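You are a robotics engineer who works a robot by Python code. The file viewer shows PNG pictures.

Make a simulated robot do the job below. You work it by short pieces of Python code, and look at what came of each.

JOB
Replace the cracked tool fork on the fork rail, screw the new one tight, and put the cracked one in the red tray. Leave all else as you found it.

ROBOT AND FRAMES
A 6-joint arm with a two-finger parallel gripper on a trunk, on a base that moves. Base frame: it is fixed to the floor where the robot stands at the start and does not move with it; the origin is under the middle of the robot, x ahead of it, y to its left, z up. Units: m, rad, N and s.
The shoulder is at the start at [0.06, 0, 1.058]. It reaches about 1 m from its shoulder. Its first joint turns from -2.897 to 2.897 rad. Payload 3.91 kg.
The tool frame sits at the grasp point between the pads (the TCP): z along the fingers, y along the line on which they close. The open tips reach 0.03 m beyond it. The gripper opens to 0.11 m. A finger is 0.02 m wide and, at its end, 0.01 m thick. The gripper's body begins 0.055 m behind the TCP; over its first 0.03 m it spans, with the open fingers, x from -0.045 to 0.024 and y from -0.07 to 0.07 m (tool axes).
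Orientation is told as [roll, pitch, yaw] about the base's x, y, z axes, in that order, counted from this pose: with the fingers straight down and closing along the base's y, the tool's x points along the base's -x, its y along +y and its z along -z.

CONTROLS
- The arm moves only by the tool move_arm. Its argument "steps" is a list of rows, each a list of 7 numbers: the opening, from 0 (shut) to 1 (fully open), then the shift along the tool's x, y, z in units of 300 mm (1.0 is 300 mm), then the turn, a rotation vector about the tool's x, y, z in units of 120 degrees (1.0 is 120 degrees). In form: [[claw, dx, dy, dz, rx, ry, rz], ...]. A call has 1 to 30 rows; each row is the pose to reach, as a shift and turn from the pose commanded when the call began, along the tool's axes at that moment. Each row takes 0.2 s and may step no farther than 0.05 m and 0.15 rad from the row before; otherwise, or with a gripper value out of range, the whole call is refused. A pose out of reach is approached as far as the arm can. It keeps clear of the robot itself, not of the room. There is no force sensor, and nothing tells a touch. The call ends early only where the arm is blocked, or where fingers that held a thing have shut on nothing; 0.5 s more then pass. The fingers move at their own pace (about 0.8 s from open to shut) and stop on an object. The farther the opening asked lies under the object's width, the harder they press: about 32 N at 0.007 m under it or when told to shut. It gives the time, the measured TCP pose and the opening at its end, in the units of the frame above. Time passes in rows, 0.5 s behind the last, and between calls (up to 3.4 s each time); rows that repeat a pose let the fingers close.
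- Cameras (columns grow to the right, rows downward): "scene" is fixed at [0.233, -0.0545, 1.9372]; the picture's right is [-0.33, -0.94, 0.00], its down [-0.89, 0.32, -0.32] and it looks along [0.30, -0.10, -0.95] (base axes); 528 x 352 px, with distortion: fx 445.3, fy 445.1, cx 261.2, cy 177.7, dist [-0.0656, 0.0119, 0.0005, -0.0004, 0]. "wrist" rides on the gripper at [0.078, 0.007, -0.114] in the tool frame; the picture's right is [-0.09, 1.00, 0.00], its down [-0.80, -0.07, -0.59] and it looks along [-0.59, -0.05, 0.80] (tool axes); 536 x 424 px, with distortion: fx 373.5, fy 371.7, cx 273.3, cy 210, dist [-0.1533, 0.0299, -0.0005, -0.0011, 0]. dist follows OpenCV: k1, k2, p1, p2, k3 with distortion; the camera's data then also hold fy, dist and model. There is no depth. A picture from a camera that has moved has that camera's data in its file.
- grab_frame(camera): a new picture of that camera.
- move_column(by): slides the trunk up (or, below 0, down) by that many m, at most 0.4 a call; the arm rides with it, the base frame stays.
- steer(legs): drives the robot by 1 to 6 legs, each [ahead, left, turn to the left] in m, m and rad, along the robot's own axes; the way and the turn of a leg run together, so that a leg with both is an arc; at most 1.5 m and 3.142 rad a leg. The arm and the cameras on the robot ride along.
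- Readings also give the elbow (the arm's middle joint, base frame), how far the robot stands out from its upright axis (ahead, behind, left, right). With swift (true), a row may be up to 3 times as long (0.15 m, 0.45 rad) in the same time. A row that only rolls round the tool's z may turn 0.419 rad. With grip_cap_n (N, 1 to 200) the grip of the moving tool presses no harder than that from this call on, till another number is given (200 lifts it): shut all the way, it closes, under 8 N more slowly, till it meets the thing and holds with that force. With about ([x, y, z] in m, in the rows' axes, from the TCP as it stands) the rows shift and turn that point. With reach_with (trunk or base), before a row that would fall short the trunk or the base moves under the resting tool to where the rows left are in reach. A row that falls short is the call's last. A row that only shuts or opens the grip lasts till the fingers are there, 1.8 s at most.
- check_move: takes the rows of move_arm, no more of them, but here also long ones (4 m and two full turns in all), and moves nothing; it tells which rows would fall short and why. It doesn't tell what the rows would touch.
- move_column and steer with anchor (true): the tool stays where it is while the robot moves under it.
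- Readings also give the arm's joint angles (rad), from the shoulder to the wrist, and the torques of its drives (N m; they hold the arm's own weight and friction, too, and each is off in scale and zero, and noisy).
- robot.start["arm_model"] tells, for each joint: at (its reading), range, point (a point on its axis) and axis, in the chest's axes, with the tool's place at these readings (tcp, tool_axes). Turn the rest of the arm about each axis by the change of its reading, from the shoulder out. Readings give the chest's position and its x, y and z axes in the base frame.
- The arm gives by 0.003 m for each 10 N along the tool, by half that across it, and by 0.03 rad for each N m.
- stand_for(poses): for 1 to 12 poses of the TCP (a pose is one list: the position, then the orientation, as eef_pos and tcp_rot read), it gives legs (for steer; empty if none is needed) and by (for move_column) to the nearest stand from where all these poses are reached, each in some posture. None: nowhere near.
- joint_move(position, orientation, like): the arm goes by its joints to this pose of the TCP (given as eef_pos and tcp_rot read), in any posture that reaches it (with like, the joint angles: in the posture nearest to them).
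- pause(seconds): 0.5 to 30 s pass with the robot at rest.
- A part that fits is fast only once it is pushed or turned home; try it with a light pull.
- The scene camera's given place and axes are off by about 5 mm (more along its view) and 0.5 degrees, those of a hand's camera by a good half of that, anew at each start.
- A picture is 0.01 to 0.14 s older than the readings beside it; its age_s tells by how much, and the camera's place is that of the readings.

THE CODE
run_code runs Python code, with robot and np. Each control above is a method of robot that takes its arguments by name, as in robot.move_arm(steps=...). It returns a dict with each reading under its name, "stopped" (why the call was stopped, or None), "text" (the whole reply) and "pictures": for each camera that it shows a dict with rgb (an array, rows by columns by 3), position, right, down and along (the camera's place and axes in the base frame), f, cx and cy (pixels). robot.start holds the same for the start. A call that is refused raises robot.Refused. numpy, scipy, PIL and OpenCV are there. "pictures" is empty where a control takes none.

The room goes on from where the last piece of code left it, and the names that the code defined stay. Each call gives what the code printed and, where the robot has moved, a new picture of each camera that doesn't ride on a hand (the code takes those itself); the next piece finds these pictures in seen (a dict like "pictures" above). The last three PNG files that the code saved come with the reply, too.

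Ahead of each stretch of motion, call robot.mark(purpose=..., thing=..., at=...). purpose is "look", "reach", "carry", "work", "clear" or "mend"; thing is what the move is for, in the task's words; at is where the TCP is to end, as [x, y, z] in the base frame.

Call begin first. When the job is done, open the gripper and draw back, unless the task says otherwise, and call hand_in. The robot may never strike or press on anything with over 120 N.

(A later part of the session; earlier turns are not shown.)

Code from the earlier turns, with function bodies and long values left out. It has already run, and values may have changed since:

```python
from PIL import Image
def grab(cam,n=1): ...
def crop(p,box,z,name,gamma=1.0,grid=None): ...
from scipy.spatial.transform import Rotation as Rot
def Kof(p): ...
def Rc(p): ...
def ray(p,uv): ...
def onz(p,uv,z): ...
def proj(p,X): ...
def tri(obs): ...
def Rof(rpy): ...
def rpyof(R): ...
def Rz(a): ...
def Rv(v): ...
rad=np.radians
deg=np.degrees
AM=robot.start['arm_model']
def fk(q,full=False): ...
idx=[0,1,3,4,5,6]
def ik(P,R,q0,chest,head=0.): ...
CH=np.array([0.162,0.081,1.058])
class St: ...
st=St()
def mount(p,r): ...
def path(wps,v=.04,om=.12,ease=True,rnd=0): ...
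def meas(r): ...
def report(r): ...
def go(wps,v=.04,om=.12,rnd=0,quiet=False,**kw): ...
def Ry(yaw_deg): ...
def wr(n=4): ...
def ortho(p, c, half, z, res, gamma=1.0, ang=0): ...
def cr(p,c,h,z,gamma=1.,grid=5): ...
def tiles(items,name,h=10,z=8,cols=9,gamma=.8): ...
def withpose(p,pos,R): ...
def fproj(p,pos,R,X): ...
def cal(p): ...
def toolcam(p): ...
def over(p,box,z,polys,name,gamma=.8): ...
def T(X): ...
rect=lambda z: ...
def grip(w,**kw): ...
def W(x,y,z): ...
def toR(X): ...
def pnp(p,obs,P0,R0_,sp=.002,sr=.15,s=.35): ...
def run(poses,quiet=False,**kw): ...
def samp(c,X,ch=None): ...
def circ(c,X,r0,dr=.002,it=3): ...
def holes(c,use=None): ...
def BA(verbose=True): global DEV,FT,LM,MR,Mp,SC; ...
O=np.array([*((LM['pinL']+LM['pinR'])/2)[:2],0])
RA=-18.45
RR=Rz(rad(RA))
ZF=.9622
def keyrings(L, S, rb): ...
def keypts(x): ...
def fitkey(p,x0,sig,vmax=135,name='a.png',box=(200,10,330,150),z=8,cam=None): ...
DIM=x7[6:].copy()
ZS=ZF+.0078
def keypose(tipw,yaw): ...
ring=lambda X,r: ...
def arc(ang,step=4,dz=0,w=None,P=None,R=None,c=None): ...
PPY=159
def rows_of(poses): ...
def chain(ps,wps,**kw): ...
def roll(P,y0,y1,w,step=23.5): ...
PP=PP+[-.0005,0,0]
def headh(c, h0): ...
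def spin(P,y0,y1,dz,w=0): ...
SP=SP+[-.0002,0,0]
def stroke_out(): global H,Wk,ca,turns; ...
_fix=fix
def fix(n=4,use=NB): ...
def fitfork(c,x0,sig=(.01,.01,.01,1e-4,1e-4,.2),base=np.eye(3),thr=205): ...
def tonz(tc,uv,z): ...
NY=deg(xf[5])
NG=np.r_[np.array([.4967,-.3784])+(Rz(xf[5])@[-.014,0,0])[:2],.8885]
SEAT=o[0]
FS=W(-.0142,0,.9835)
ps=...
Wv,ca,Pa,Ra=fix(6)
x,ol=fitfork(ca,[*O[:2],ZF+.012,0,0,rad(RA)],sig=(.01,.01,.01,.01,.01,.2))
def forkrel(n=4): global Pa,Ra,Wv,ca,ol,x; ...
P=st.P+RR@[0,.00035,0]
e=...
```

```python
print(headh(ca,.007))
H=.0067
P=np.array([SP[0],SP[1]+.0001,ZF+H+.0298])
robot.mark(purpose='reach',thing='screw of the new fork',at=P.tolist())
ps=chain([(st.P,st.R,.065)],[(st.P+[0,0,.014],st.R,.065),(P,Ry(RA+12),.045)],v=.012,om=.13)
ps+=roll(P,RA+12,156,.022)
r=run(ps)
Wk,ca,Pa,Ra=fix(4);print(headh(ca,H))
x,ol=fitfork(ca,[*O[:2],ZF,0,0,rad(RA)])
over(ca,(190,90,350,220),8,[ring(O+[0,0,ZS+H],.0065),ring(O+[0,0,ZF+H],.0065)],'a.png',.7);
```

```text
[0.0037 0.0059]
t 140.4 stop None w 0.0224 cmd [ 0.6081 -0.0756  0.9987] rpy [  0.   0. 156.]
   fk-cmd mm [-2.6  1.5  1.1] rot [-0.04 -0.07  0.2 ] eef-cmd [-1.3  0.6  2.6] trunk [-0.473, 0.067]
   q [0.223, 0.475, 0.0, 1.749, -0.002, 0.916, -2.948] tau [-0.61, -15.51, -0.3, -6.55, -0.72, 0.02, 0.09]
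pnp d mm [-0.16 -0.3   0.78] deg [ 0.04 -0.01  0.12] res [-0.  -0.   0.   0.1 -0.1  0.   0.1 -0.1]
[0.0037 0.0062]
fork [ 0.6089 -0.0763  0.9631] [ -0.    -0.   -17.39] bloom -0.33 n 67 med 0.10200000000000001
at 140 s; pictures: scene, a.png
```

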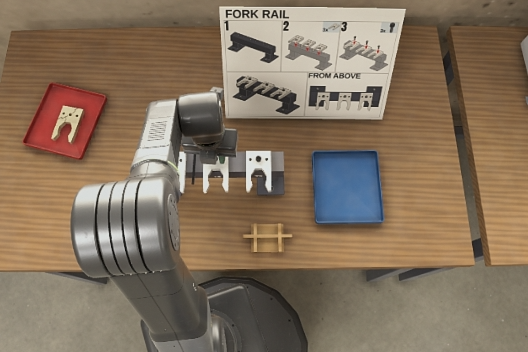

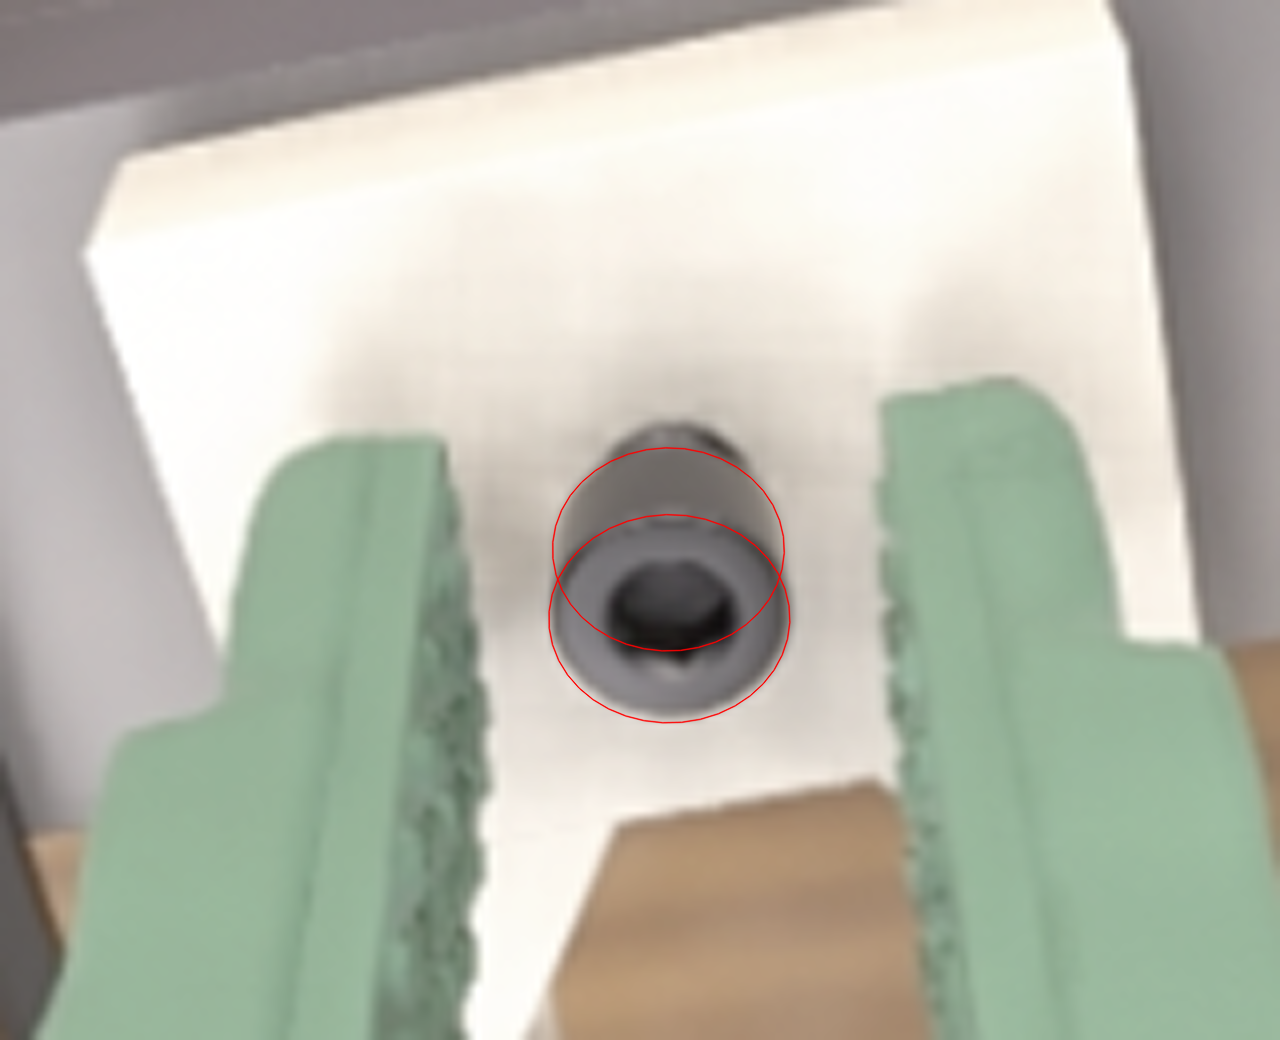

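```python
H=.0063;tin=0
def stroke_in(push=.0003,y1=-180):
    global H,tin,Wk,ca
    a=156-y1;dz=.00125*a/360
    zt_=max(ZF+.031,st.P[2]-dz-push)
    robot.mark(purpose='work',thing='screw of the new fork',at=[SP[0],SP[1],zt_])
    r=run([(st.P,st.R,0)]+spin(st.P,156,y1,zt_-st.P[2]),grip_cap_n=14)
    Wk,ca,Pa,Ra=fix(3);H-=dz;tin+=a;h=headh(ca,H)
    print('  expected',H*1e3,'measured',h*1e3);return h[1]+.0002-H
def rewind(y0=-180):
    global Wk,ca
    z=max(ZF+.0312,ZF+H+.0298)
    run([(st.P,st.R,.021)]+spin(st.P,y0,156,z-st.P[2],.021),quiet=True)
    Wk,ca,Pa,Ra=fix(3);h=headh(ca,H);print('  free: expected',H*1e3,'measured',h*1e3);return h[1]+.0002-H
e=stroke_in(.0013)
a=over(ca,(190,90,350,220),5,[ring(O+[0,0,ZS+H],.0065),ring(O+[0,0,ZF+H],.0065)],None,.7)
e=rewind()
b=over(ca,(190,90,350,220),5,[ring(O+[0,0,ZS+H],.0065),ring(O+[0,0,ZF+H],.0065)],None,.7)
Image.fromarray(np.hstack([a,b])).save('a.png')
```

```text
t 145.1 stop None w 0.0124 cmd [ 0.6081 -0.0756  0.9962] rpy [   0.    0. -180.]
   fk-cmd mm [-2.1  1.4  1.9] rot [-0.08 -0.24 -0.12] eef-cmd [-0.2  1.2  2.5] trunk [-0.473, 0.067]
   q [0.223, 0.478, 0.0, 1.751, -0.002, 0.908, 2.922] tau [-0.09, -13.34, -0.26, -3.45, -0.32, 0.37, 0.06]
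pnp d mm [ 0.88 -0.14  1.82] deg [-0.05  0.01 -0.07] res [ 0.  -0.1 -0.1  0.   0.  -0.   0.   0.1]
  expected 5.133333333333334 measured [3.7849 4.8563]
pnp d mm [-0.16 -0.05  0.57] deg [ 0.02 -0.    0.02] res [-0.  0.  0.  0.  0. -0.]
  free: expected 5.133333333333334 measured [3.7131 4.9002]
at 149 s; pictures: scene, a.png
```

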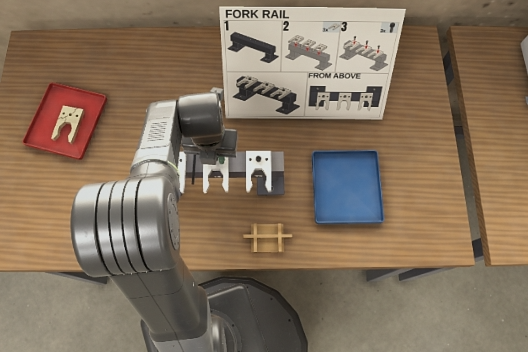

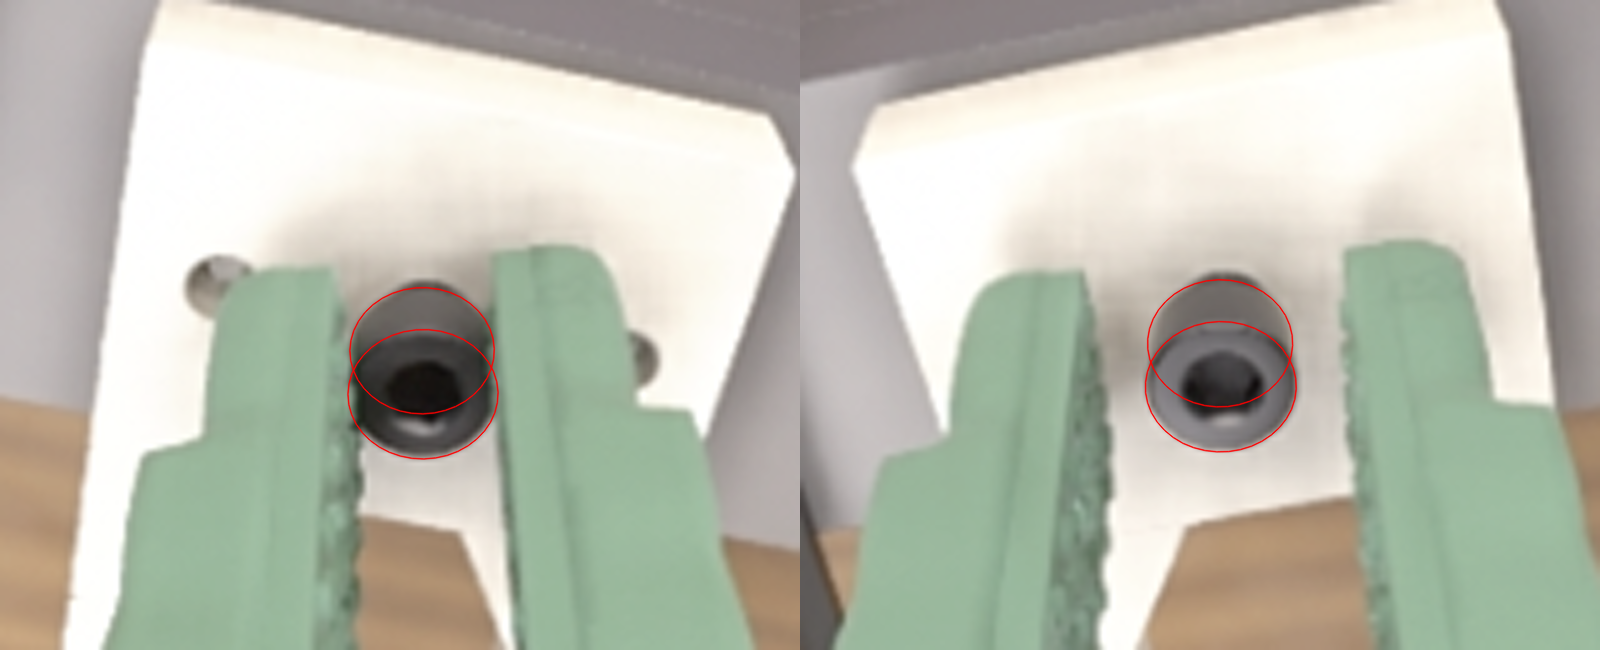

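```python
for i in range(4):
    e=stroke_in()
    if abs(e)>.0006: print('odd');break
    e=rewind()
over(ca,(190,90,350,220),8,[ring(O+[0,0,ZS+H],.0065),ring(O+[0,0,ZF+H],.0065)],'a.png',.7);
Wk,ca,Pa,Ra=fix(10)
Image.fromarray(ortho(ca,O,.009,ZS+H,.000025,.5,0)).save('b.png')
```

```text
t 153.9 stop None w 0.0126 cmd [ 0.6081 -0.0756  0.9957] rpy [   0.    0. -180.]
   fk-cmd mm [-2.3  1.3  0.8] rot [-0.07 -0.01 -0.09] eef-cmd [-1.  -1.   1.3] trunk [-0.473, 0.067]
   q [0.223, 0.482, 0.0, 1.751, -0.003, 0.908, 2.922] tau [-0.14, -15.76, -0.3, -5.36, -0.53, 0.08, 0.02]
pnp d mm [ 0.56 -0.25  0.64] deg [-0.05  0.01 -0.02] res [ 0.  -0.  -0.  -0.  -0.  -0.1  0.1  0.1]
  expected 3.966666666666667 measured [4.0822 3.9388]
pnp d mm [-0.16 -0.46  0.4 ] deg [ 0.1  -0.03  0.23] res [ 0.1  0.1 -0.   0.1 -0.  -0.2]
  free: expected 3.966666666666667 measured [3.7172 3.876 ]
t 162.9 stop None w 0.0121 cmd [ 0.6081 -0.0756  0.9945] rpy [   0.    0. -180.]
   fk-cmd mm [-2.2  1.7  0.8] rot [-0.11 -0.18 -0.09] eef-cmd [-0.8  1.1  0.6] trunk [-0.473, 0.067]
   q [0.222, 0.483, 0.0, 1.754, -0.003, 0.901, 2.923] tau [-1.32, -15.81, -0.22, -5.36, -0.28, -0.06, 0.04]
pnp d mm [ 0.31 -0.18  0.19] deg [-0.07  0.02 -0.06] res [ 0.1 -0.  -0.  -0.  -0.1 -0.   0.1  0.1]
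  expected 2.8000000000000003 measured [2.9696 2.7186]
pnp d mm [-0.12  0.19 -0.39] deg [ 0.07 -0.02  0.13] res [ 0.   0.1  0.   0.  -0.  -0.1]
  free: expected 2.8000000000000003 measured [2.9729 2.6987]
t 172.0 stop None w 0.0127 cmd [ 0.6081 -0.0756  0.9933] rpy [   0.    0. -180.]
   fk-cmd mm [-2.6  1.   0.7] rot [ 0.09  0.07 -0.08] eef-cmd [-2.1  0.3 -0.2] trunk [-0.473, 0.067]
   q [0.225, 0.487, 0.0, 1.752, 0.0, 0.904, 2.918] tau [0.1, -17.22, -0.36, -6.34, -0.79, -0.07, 0.02]
pnp d mm [-0.16 -0.14  0.26] deg [-0.02  0.01 -0.05] res [-0.  -0.1  0.   0.1 -0.  -0.  -0.   0.1]
  expected 1.6333333333333337 measured [1.803  1.5887]
pnp d mm [-0.6  -0.3  -0.05] deg [ 0.09 -0.03  0.21] res [ 0.1  0.1 -0.   0.1 -0.  -0.2]
  free: expected 1.6333333333333337 measured [1.6723 1.5179]
t 181.1 stop None w 0.0121 cmd [ 0.6081 -0.0756  0.9932] rpy [   0.    0. -180.]
   fk-cmd mm [-2.3  1.9  0.7] rot [-0.22  0.14 -0.17] eef-cmd [-1.8  0.5 -0.1] trunk [-0.473, 0.067]
   q [0.22, 0.487, 0.0, 1.754, -0.007, 0.902, 2.929] tau [-1.55, -16.25, -0.22, -6.46, -0.37, 0.01, 0.09]
pnp d mm [ 0.14 -0.16  0.41] deg [-0.13  0.04 -0.2 ] res [ 0.  -0.2 -0.1  0.1  0.1  0.1]
  expected 0.46666666666666734 measured [0.747  0.4196]
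pnp d mm [ 0.53 -0.86 -0.09] deg [ 0.1  -0.04  0.25] res [ 0.1  0.2 -0.1  0.1 -0.  -0.2]
  free: expected 0.46666666666666734 measured [0.7183 0.5072]
pnp d mm [ 0.55 -0.77 -0.05] deg [ 0.06 -0.02  0.13] res [ 0.   0.   0.   0.1 -0.  -0.1]
at 186 s; pictures: scene, a.png, b.png
```

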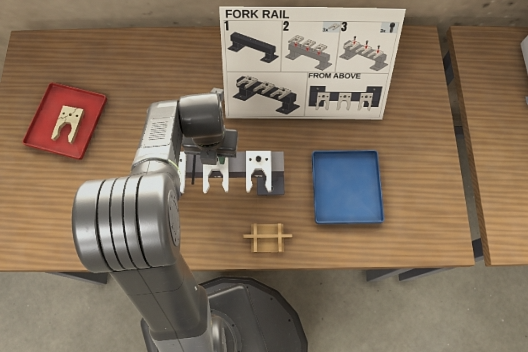

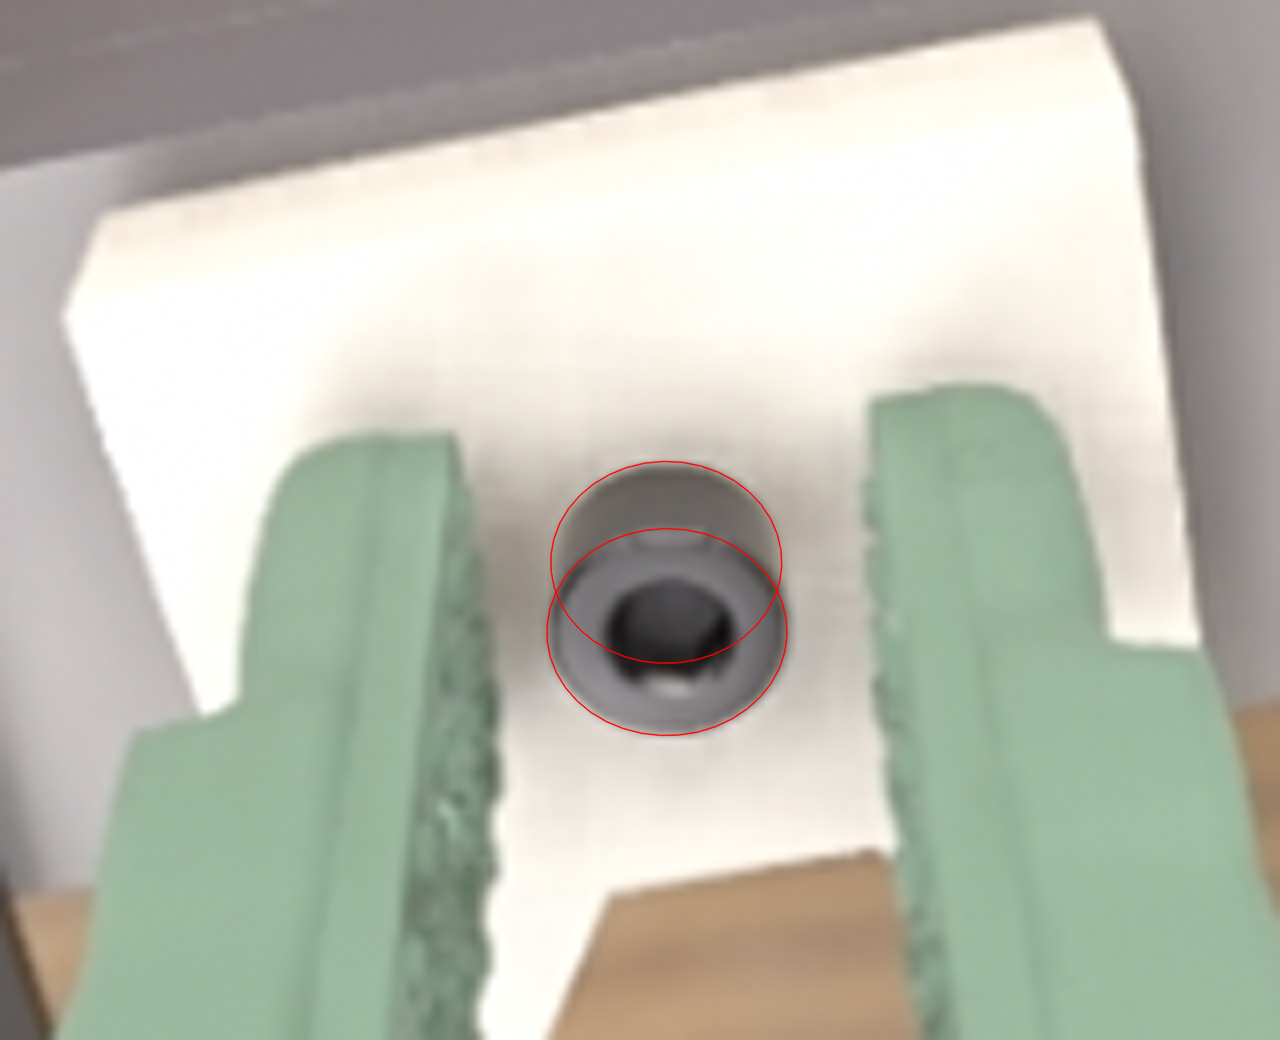

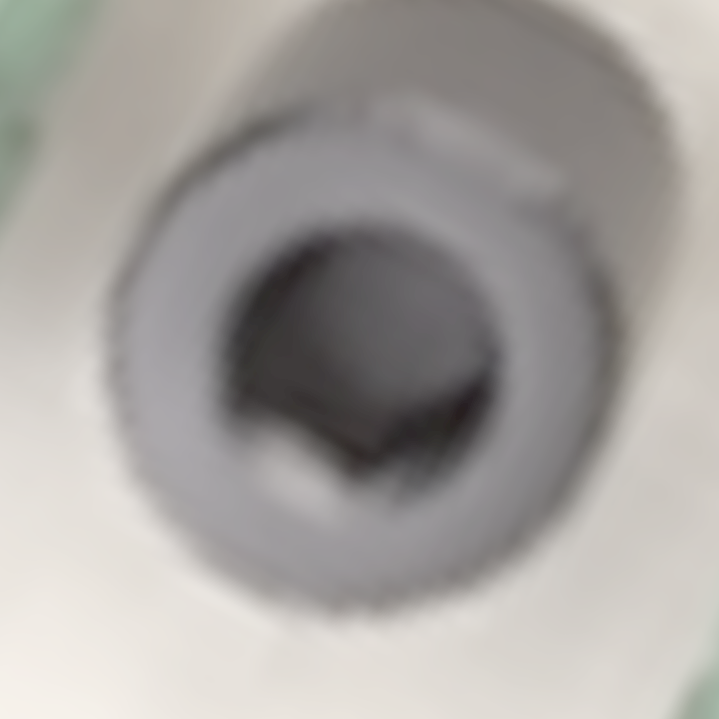

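```python
PP2=PP-[0,0,.0003]
robot.mark(purpose='reach',thing='hex key',at=PP2.tolist())
r=go([(st.P+[0,0,.017],st.R,.021),(PP2+[0,0,.03],Ry(PPY),.015),(PP2+[0,0,.011],Ry(PPY),.015)],v=.018,rnd=.4)
Wi2,ca,Pa,Ra=fix(6)
kk=Ra.T@(onz(ca,(266,90),.9537)-Pa)
x2,t2,R2=fitkey(Wi2,[.0467,0,Pa[2]-.9537,0,0,0,*DIM],[.003,.003,.00003,.2,.001,.05,1e-5,1e-5,1e-5],name='a.png',z=6)
Image.fromarray(ortho(ca,O,.009,ZS+H,.000025,.5,0)).save('b.png')
```

```text
t 187.7 stop None w 0.0148 cmd [ 0.6156 -0.0244  0.9914] rpy [  0.   0. 159.]
   fk-cmd mm [-2.7  2.2  1.5] rot [-0.25 -0.07 -0.26] eef-cmd [-1.6  0.6  1.5] trunk [-0.473, 0.067]
   q [0.091, 0.471, 0.0, 1.784, -0.007, 0.885, -2.857] tau [-0.55, -15.8, -0.16, -5.86, -0.58, -0.15, 0.07]
pnp d mm [-0.32  0.69  0.27] deg [-0.03  0.01 -0.07] res [-0.  -0.3  0.   0.3]
key pos [46.38 -0.16 37.98] rot [-0.91  0.01 -0.63] dims [90.6  32.34  9.77] tip [46.4   0.35 70.32] rms 0.41200000000000003 sd [0.1 0.1 0.  3.1 1.  2.9 0.  0.  0. ]
at 188 s; pictures: scene, a.png, b.png
```

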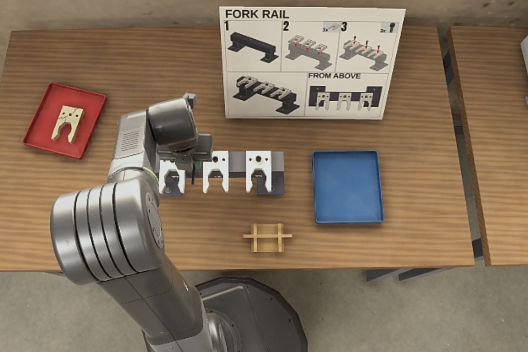

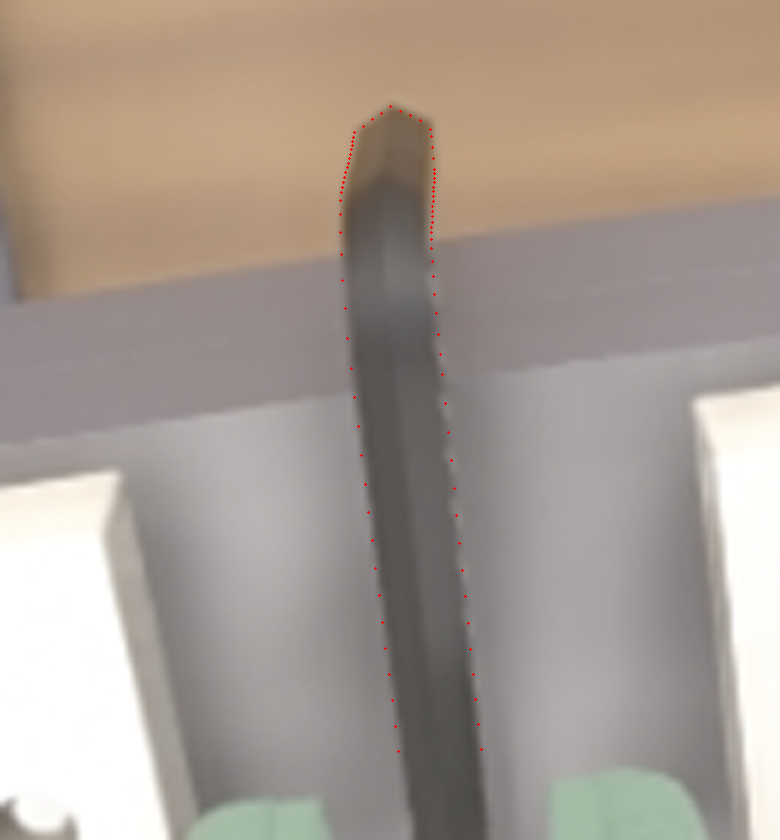

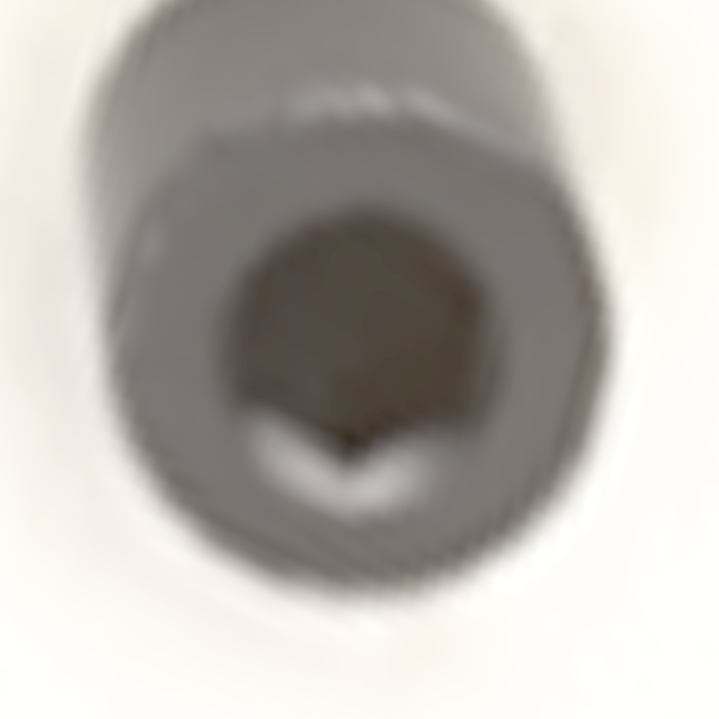

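```python
r=run(path([(PP2,Ry(PPY),.015)],v=.006)+[(PP2,Ry(PPY),0)],grip_cap_n=200)
Wb2,ca,Pa,Ra=fix(6)
xk,tip,Rk=fitkey(Wb2,[.0467,0,Pa[2]-.9537,0,0,0,*DIM],[.003,.001,.00003,.2,.001,.02,1e-5,1e-5,1e-5],name='b.png',z=6)
assert abs(xk[3])<.12 and .003<r['width']<.006
P,R=keypose(O+[-.0002,0,ZS+H+.003],116)
robot.mark(purpose='carry',thing='hex key',at=P.tolist())
r=go([(st.P+[0,0,.06],st.R,0),(P+[0,0,.010],R,0),(P,R,0)],v=.02,om=.13,rnd=.6)
Wc2,ca,Pa,Ra=_fix(6)
print('tip err mm',(Pa+Ra@tip-O-[0,0,ZS+H])*1e3)
over(ca,(150,0,400,160),6,[ring(O+[0,0,ZS+H],.0065)],'a.png',.6);
```

```text
t 192.6 stop None w 0.0046 cmd [ 0.6156 -0.0244  0.9804] rpy [  0.   0. 159.]
   fk-cmd mm [-1.5  1.6  0.8] rot [-0.15 -0.08 -0.21] eef-cmd [ 0.1  0.4 -0.1] trunk [-0.473, 0.067]
   q [0.093, 0.496, 0.0, 1.791, -0.005, 0.853, -2.861] tau [-0.23, -15.87, -0.3, -5.86, -0.6, -0.06, 0.04]
pnp d mm [ 0.5  -0.29 -0.18] deg [-0.03  0.01 -0.06] res [-0.  -0.2  0.   0.2]
key pos [45.4  -0.22 26.52] rot [ 1.25  0.01 -0.19] dims [90.6  32.34  9.77] tip [45.4  -0.93 58.86] rms 0.196 sd [0.1 0.  0.  2.1 1.  2.5 0.  0.  0. ]
t 195.3 stop None w 0.0046 cmd [ 0.5889 -0.0346  1.0323] rpy [  1.3  -0.  115.8]
   fk-cmd mm [-3.   1.   0.4] rot [ 0.06 -0.06  0.03] eef-cmd [-1.7 -0.7  1. ] trunk [-0.473, 0.067]
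   q [0.124, 0.363, 0.0, 1.794, -0.014, 1.002, -2.138] tau [0.08, -13.86, -0.38, -7.17, -0.69, -0.07, 0.07]
pnp d mm [-0.18 -1.01 -0.21] deg [ 0.03 -0.01  0.23] res [-0.3 -0.3  0.2  0.2  0.2  0.1]
tip err mm [-0.2027 -0.9082  2.7709]
at 195 s; pictures: scene, b.png, a.png
```

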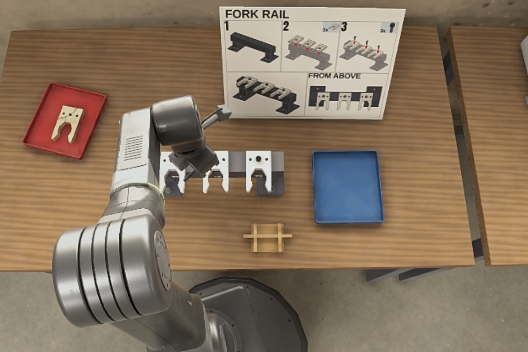

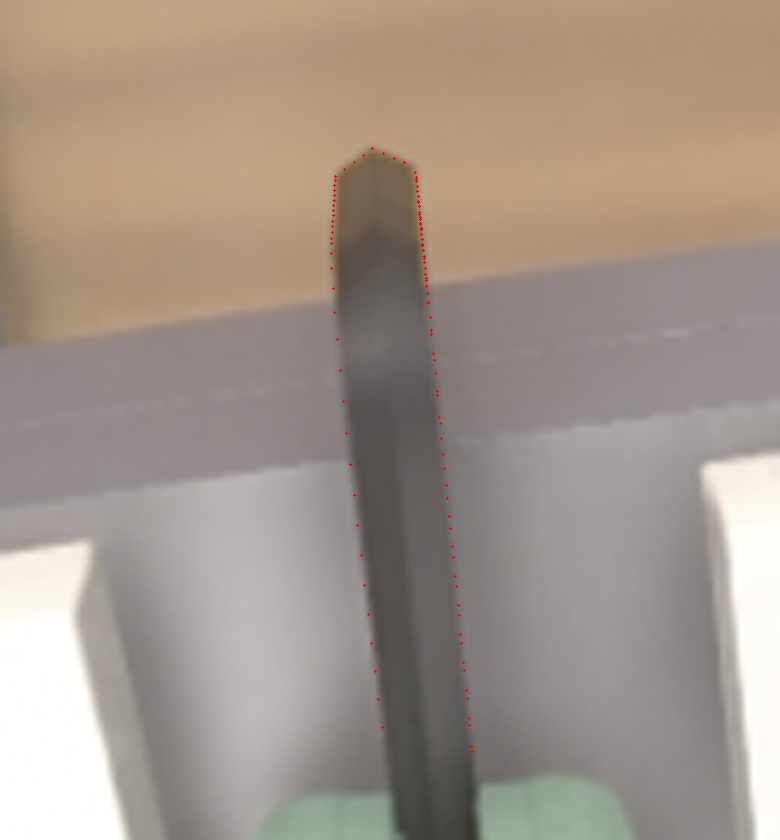

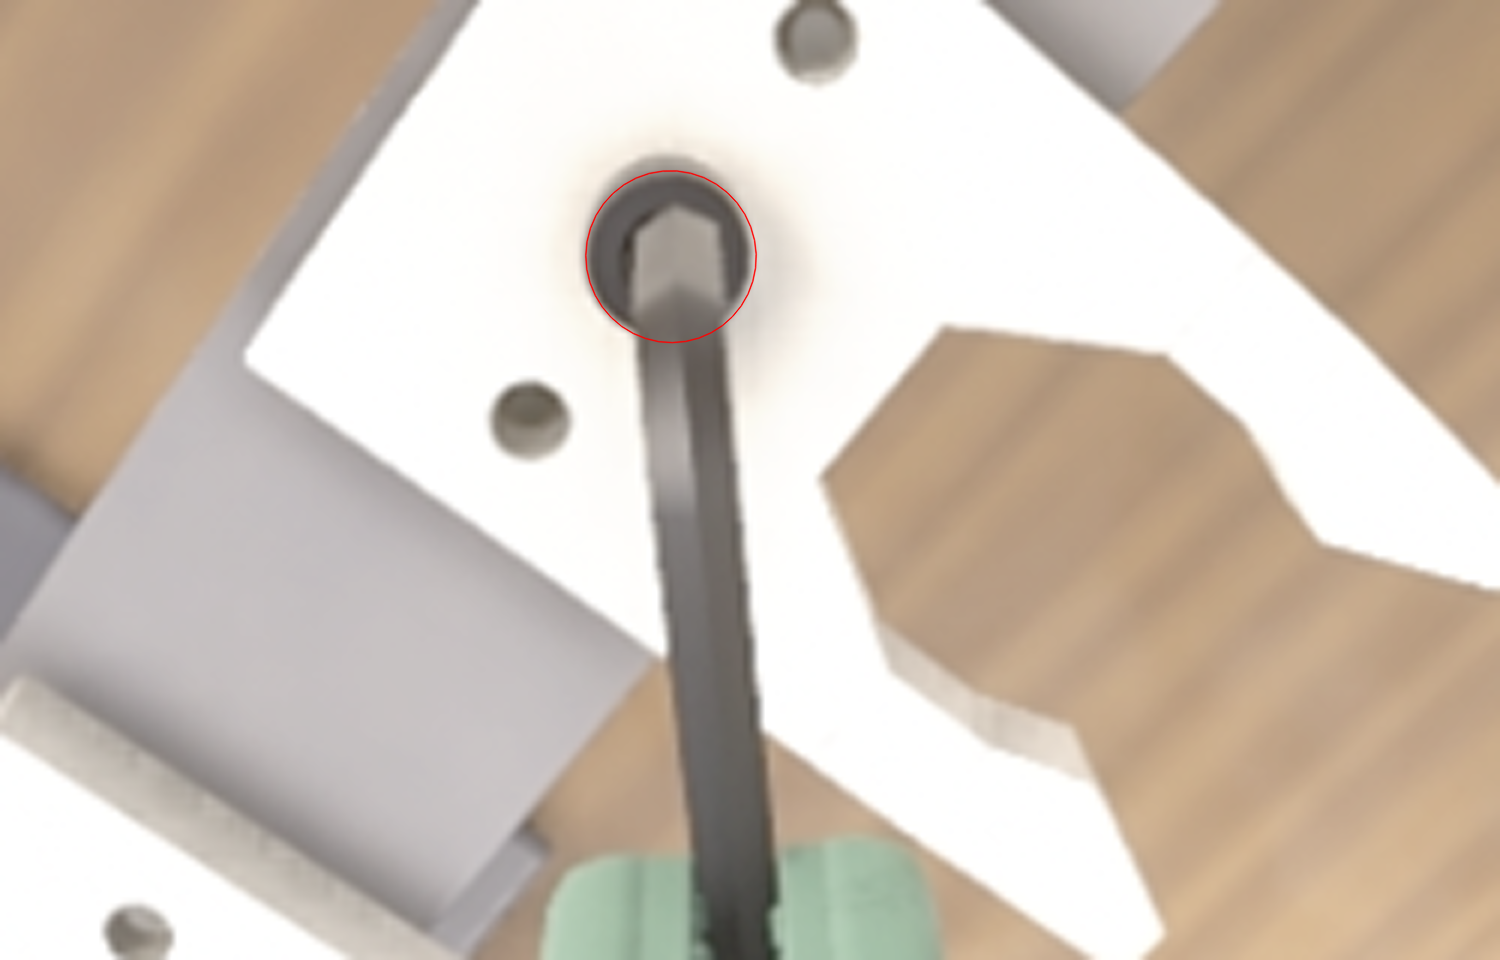

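```python
P=st.P+[.0003,.0007,0]
robot.mark(purpose='work',thing='screw of the new fork',at=(P-[0,0,.0073]).tolist())
r=run([(P-[0,0,d],st.R,0) for d in (.0005,.0018,.003,.0045,.006,.0073)])
Wd2,ca,Pa,Ra=_fix(4)
print('tip err mm',(Pa+Ra@tip-O-[0,0,ZS+H])*1e3)
Image.fromarray(np.hstack([over(toolcam(p),(220,0,320,260),5,[],None,.6) for p in (Wc2,Wd2)])).save('a.png')
```

```text
t 196.8 stop None w 0.0046 cmd [ 0.5892 -0.0339  1.025 ] rpy [  1.3  -0.  115.8]
   fk-cmd mm [-2.2  1.7  0.9] rot [-0.29 -0.26  0.1 ] eef-cmd [-1.  -0.3  1.2] trunk [-0.473, 0.067]
   q [0.117, 0.374, 0.0, 1.805, -0.021, 0.976, -2.128] tau [-1.07, -13.03, -0.22, -5.17, -0.28, 0.19, 0.09]
pnp d mm [ 0.3  -0.35  0.  ] deg [ 0.03 -0.01  0.25] res [-0.4 -0.3  0.2  0.1  0.3  0.3]
tip err mm [ 0.5919  0.4631 -4.3157]
at 197 s; pictures: scene, a.png
```

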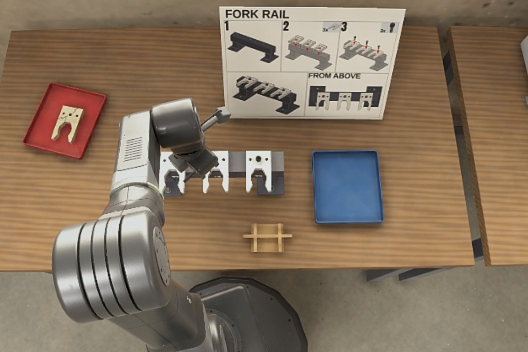

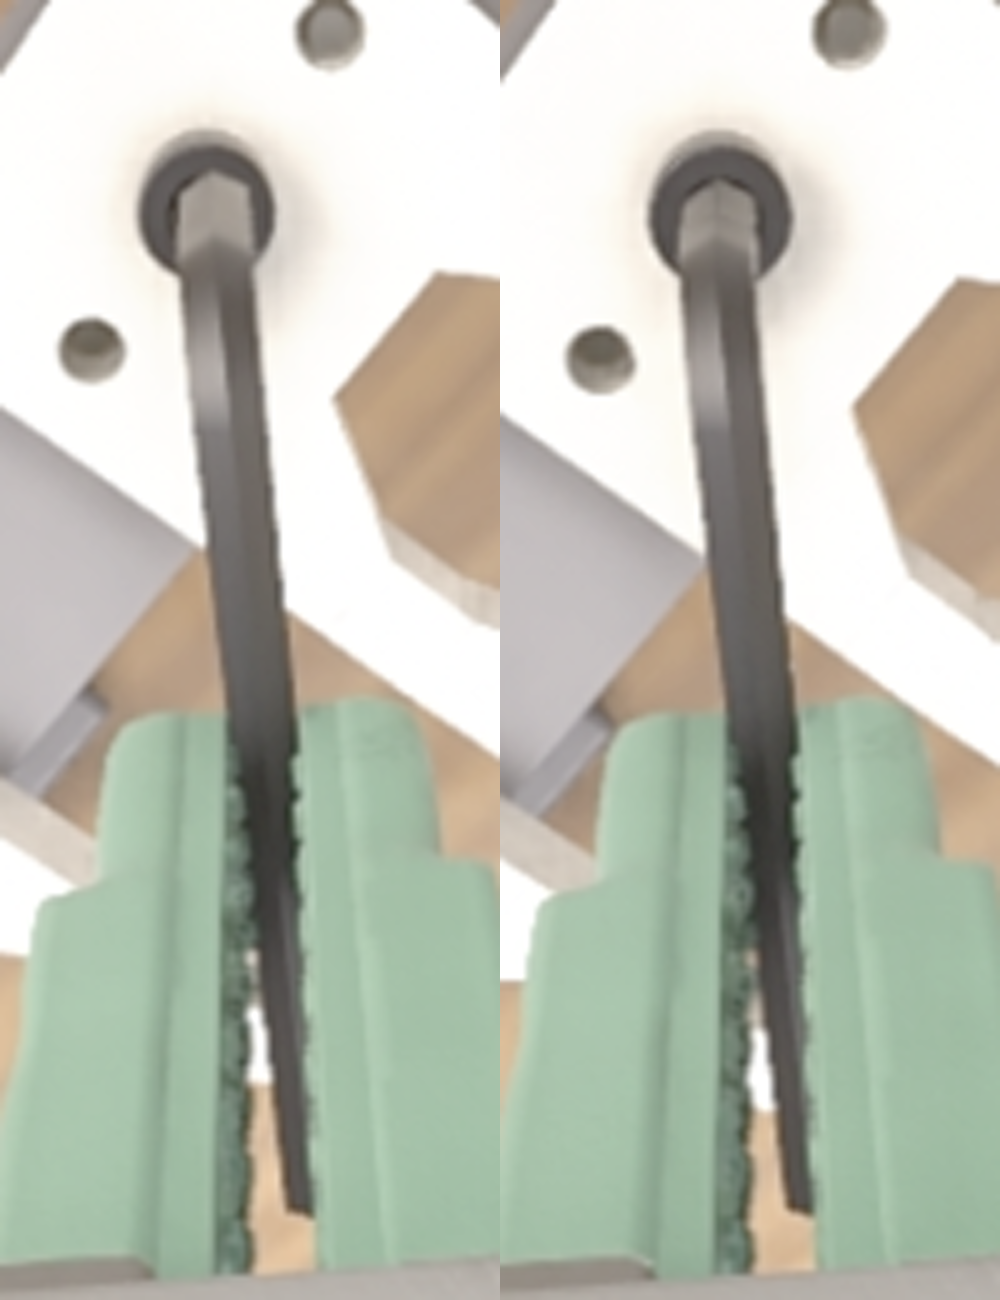

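```python
AX=O+[-.0002,.0001,0]
P1=st.P+np.r_[(AX-(st.P+st.R@tip))[:2],0]
ps=arc(-85,7,dz=-.0004,P=P1,c=AX)
robot.mark(purpose='work',thing='screw of the new fork',at=arc(-130,7,P=P1,c=AX)[-1][0].tolist())
r=run(ps);tk=85;ims=[wr(2)]
def lag(r): return deg(Rot.from_matrix(meas(r)[1]@st.R.T).as_rotvec())[2]
while tk<200 and abs(r['joint torques'][6]-.06)<.17 and lag(r)<.6:
    r=run(arc(-12,4,dz=-.00004,c=AX));tk+=12;ims.append(wr(2));print('turned',tk)
Image.fromarray(np.hstack([over(toolcam(p),(220,0,320,260),5,[],None,.6) for p in ims[-3:]])).save('a.png')
```

```text
t 199.8 stop None w 0.0048 cmd [ 0.6475 -0.0525  1.0246] rpy [ 1.3 -0.  30.8]
   fk-cmd mm [-1.3  0.9  2.2] rot [-0.04 -0.55  0.09] eef-cmd [-0.9 -0.2  2.4] trunk [-0.473, 0.067]
   q [0.161, 0.49, 0.0, 1.621, 0.019, 1.035, -0.71] tau [1.63, -15.46, -0.25, -3.28, -0.83, 1.17, 0.14]
t 200.7 stop None w 0.0048 cmd [ 0.6514 -0.0612  1.0246] rpy [ 1.3 -0.  18.8]
   fk-cmd mm [-1.5  1.3  2.5] rot [ 0.09 -0.43 -0.03] eef-cmd [ 1.3 -1.5  1.3] trunk [-0.473, 0.067]
   q [0.18, 0.501, 0.0, 1.602, 0.024, 1.042, -0.52] tau [0.51, -16.56, -0.4, -4.76, -0.62, 0.76, 0.11]
turned 97
t 201.8 stop None w 0.0048 cmd [ 0.6535 -0.0705  1.0246] rpy [ 1.3 -0.   6.8]
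   fk-cmd mm [-2.1  1.1  2.1] rot [ 0.07 -0.51  0.11] eef-cmd [-0.4 -0.   1.6] trunk [-0.473, 0.067]
   q [0.201, 0.508, 0.0, 1.592, 0.026, 1.04, -0.335] tau [0.41, -14.85, -0.25, -4.57, -0.53, 0.99, 0.17]
turned 109
t 202.8 stop None w 0.0051 cmd [ 0.6535 -0.08    1.0245] rpy [ 1.3 -0.  -5.2]
   fk-cmd mm [-1.7  0.7  1.5] rot [ 0.08 -0.16  0.03] eef-cmd [-0.2 -1.   0.7] trunk [-0.473, 0.067]
   q [0.222, 0.517, 0.0, 1.58, 0.026, 1.045, -0.145] tau [0.51, -15.95, -0.28, -4.41, -0.39, 0.99, 0.13]
turned 121
t 203.6 stop None w 0.0045 cmd [ 0.6516 -0.0892  1.0245] rpy [  1.3  -0.  -17.2]
   fk-cmd mm [-1.7  1.   2.3] rot [-0.14 -0.39  0.14] eef-cmd [0.8 0.3 1.4] trunk [-0.473, 0.067]
   q [0.241, 0.515, 0.0, 1.581, 0.023, 1.037, 0.045] tau [-0.71, -16.23, -0.25, -4.16, -0.34, 0.51, 0.18]
turned 133
t 204.5 stop None w 0.0045 cmd [ 0.6478 -0.0979  1.0244] rpy [  1.3  -0.  -29.2]
   fk-cmd mm [-1.1  0.7  2.7] rot [-0.15 -0.5   0.21] eef-cmd [-1.  -0.6  2.5] trunk [-0.473, 0.067]
   q [0.262, 0.513, 0.0, 1.583, 0.023, 1.031, 0.232] tau [1.21, -16.04, -0.26, -4.12, -0.47, 0.8, 0.22]
turned 145
t 205.5 stop None w 0.0045 cmd [ 0.6423 -0.1057  1.0244] rpy [  1.3  -0.  -41.2]
   fk-cmd mm [-1.7  1.7  2. ] rot [ 0.1  -0.4   0.32] eef-cmd [ 0.4 -0.   2.8] trunk [-0.473, 0.067]
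   q [0.281, 0.508, 0.0, 1.593, 0.026, 1.025, 0.419] tau [1.08, -15.39, -0.3, -3.21, -0.38, 1.23, 0.32]
turned 157
at 205 s; pictures: scene, a.png
```

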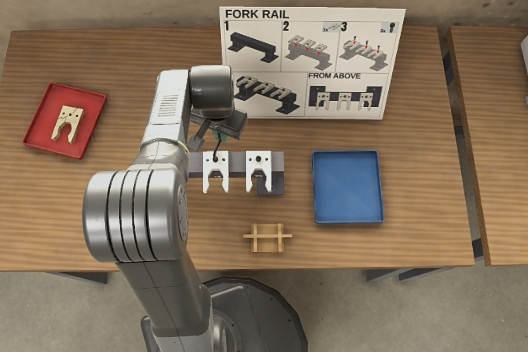

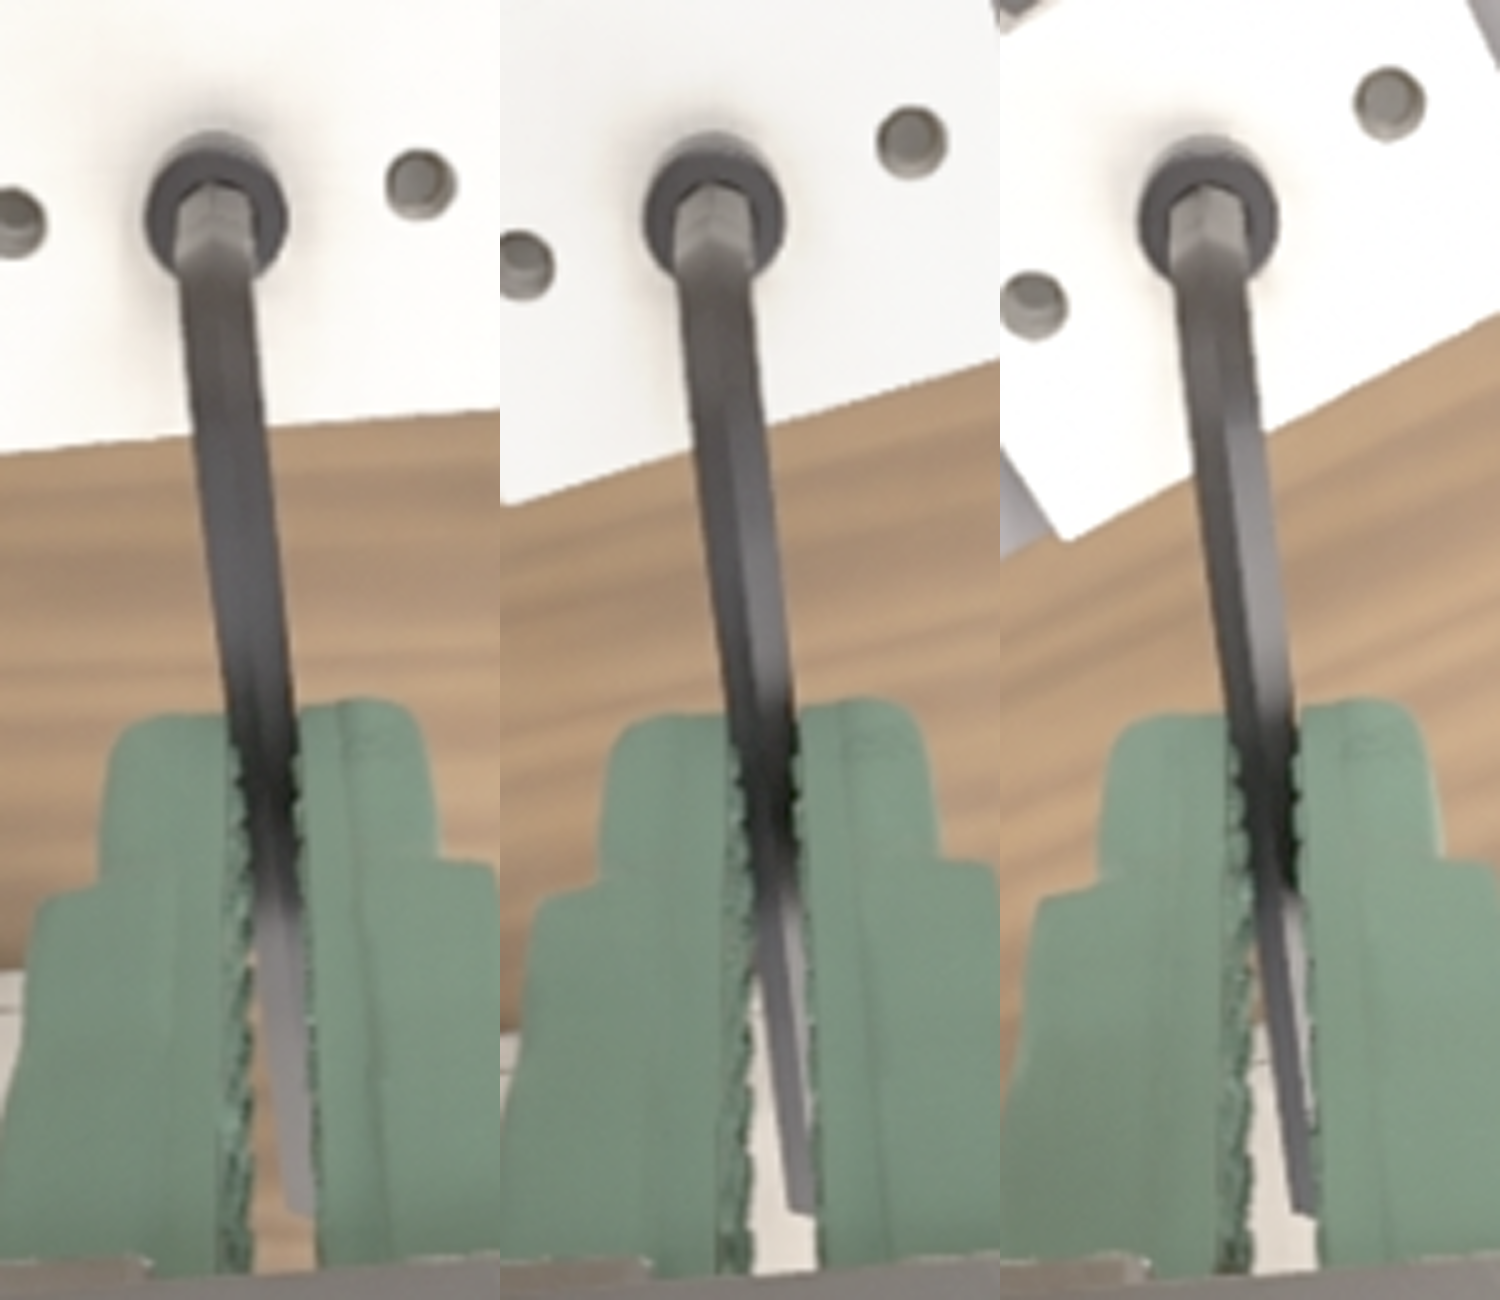

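```python
def jac(q):
    Tm=np.eye(4);A=[];Pt=[];Ts=[]
    for i in range(7):
        a=np.array(AM['axis'][i]);p=np.array(AM['point'][i])
        if np.linalg.norm(a)<.5: continue
        A.append(Tm[:3,:3]@a);Pt.append(Tm[:3,:3]@p+Tm[:3,3]+CH)
        R=Rv(a/np.linalg.norm(a)*(q[i]-AM['at'][i]));M=np.eye(4);M[:3,:3]=R;M[:3,3]=p-R@p;Tm=Tm@M;Ts.append(Tm.copy())
    return np.array(A),np.array(Pt),Ts
def greg(q):
    A,Pt,Ts=jac(q);Y=np.zeros((6,24));z=np.array([0,0,9.81])
    for k,Tm in enumerate(Ts):
        for j in range(k+1):
            Y[j,4*k]=A[j]@np.cross(Pt[k]-Pt[j],z)
            for m in range(3): Y[j,4*k+1+m]=A[j]@np.cross(Tm[:3,m],z)*.1
    return np.c_[Y,np.eye(6)]
free=[q for P,R,q in st.log if q['t']<30.5 or 42<q['t']<50 or 91<q['t']<135 or (q['width']>.014 and q['t']>140) or 192<q['t']<196]
Y=np.vstack([greg(q['joint angles']) for q in free]);tt=np.concatenate([q['joint torques'] for q in free])
sg=np.array([.35,.5,.3,.08,.08,.035]);wv=np.tile(1/sg,len(free));tt=tt.reshape(-1,7)[:,idx].ravel()
th=np.linalg.solve((Y*wv[:,None]).T@(Y*wv[:,None])+.05*np.eye(30),(Y*wv[:,None]).T@(tt*wv))
print(len(free),(tt-Y@th).reshape(-1,6).std(0))
def wrench(q,pt=None):
    pt=O+[0,0,ZS] if pt is None else pt
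    A,Pt,_=jac(q['joint angles']);d=np.array(q['joint torques'])[idx]-greg(q['joint angles'])@th
    J=np.c_[np.cross(A,pt-Pt),A]/sg[:,None]
    return np.linalg.solve(J.T@J+np.diag([1e-3]*3+[4,4,.1]),J.T@(d/sg))
for P,R,q in st.log:
    if 30<q['t']<42 or q['t']>195: print(q['t'],deg(rpyof(R))[2].round(0),wrench(q).round(2))
```

```text
41 [0.2851 0.3704 0.2695 0.0558 0.0716 0.0287]
31.3 -139.0 [ 0.26  2.79 -2.88 -0.07 -0.17 -0.  ]
33.5 -121.0 [ 1.41 -0.08 -5.59  0.03  0.29  0.04]
36.9 -19.0 [-0.31  3.19 -1.92 -0.36  0.47  0.04]
41.1 131.0 [-0.78 -0.61 -0.63 -0.26  0.11 -0.05]
195.3 116.0 [ 0.17 -0.6   0.66  0.21  0.04 -0.  ]
196.8 116.0 [-1.61  2.47 -2.57 -0.52 -0.23 -0.  ]
199.8 31.0 [-6.68 -2.04 -3.95  0.   -0.28  0.01]
200.7 19.0 [-4.23 -0.17 -2.15 -0.02 -0.19  0.01]
201.8 7.0 [-2.47 -0.35 -4.27  0.11  0.56 -0.09]
202.8 -5.0 [-3.93  0.07 -3.37  0.24  0.11 -0.07]
203.6 -17.0 [-3.88  2.68 -4.66 -0.55 -0.29 -0.06]
204.5 -29.0 [-4.96 -0.66 -4.11  0.27 -0.31 -0.29]
205.5 -41.0 [-6.06  0.34 -4.67  0.15 -0.18 -0.42]
at 205 s; pictures: none, as the robot has not moved
```

```python
robot.mark(purpose='work',thing='screw of the new fork',at=arc(-20,7,c=AX)[-1][0].tolist())
for i in range(3):
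    r=run(arc(-7,3.5,c=AX));tk+=7;ims.append(wr(2));w_=wrench(r);print('turned',tk,w_.round(2))
    if w_[5]<-.9 or lag(r)>1.2 or r['width']>.0058: break
Image.fromarray(np.hstack([over(toolcam(p),(220,0,320,260),5,[],None,.6) for p in ims[-3:]])).save('a.png')
```

```text
t 206.4 stop None w 0.0046 cmd [ 0.6383 -0.1096  1.0244] rpy [  1.3  -0.  -48.2]
   fk-cmd mm [-1.1  1.8  2.2] rot [ 0.02 -0.37  0.47] eef-cmd [1.  0.6 1.9] trunk [-0.473, 0.067]
   q [0.29, 0.504, 0.0, 1.599, 0.023, 1.021, 0.531] tau [0.6, -16.19, -0.25, -5.15, -0.64, 0.59, 0.42]
turned 164 [-2.72  0.08 -2.71 -0.11  0.04 -0.44]
t 207.0 stop None w 0.0046 cmd [ 0.634  -0.113   1.0244] rpy [  1.3  -0.  -55.2]
   fk-cmd mm [-0.5  2.1  2.6] rot [ 0.01 -0.31  0.77] eef-cmd [0.7 0.2 2. ] trunk [-0.473, 0.067]
   q [0.298, 0.499, 0.0, 1.606, 0.021, 1.018, 0.641] tau [1.21, -16.75, -0.36, -4.82, -0.67, 0.93, 0.49]
turned 171 [-4.57 -0.26 -1.19 -0.01 -0.14 -0.6 ]
t 207.7 stop None w 0.0049 cmd [ 0.6292 -0.1158  1.0244] rpy [  1.3  -0.  -62.2]
   fk-cmd mm [-0.9  2.   2.4] rot [-0.01 -0.32  1.06] eef-cmd [1.5 1.4 3.1] trunk [-0.473, 0.067]
   q [0.307, 0.492, 0.0, 1.618, 0.019, 1.011, 0.75] tau [2.05, -15.28, -0.28, -2.3, -0.29, 1.57, 0.47]
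turned 178 [-8.63 -0.07 -4.41  0.34 -0.57 -0.74]
at 208 s; pictures: scene, a.png
```

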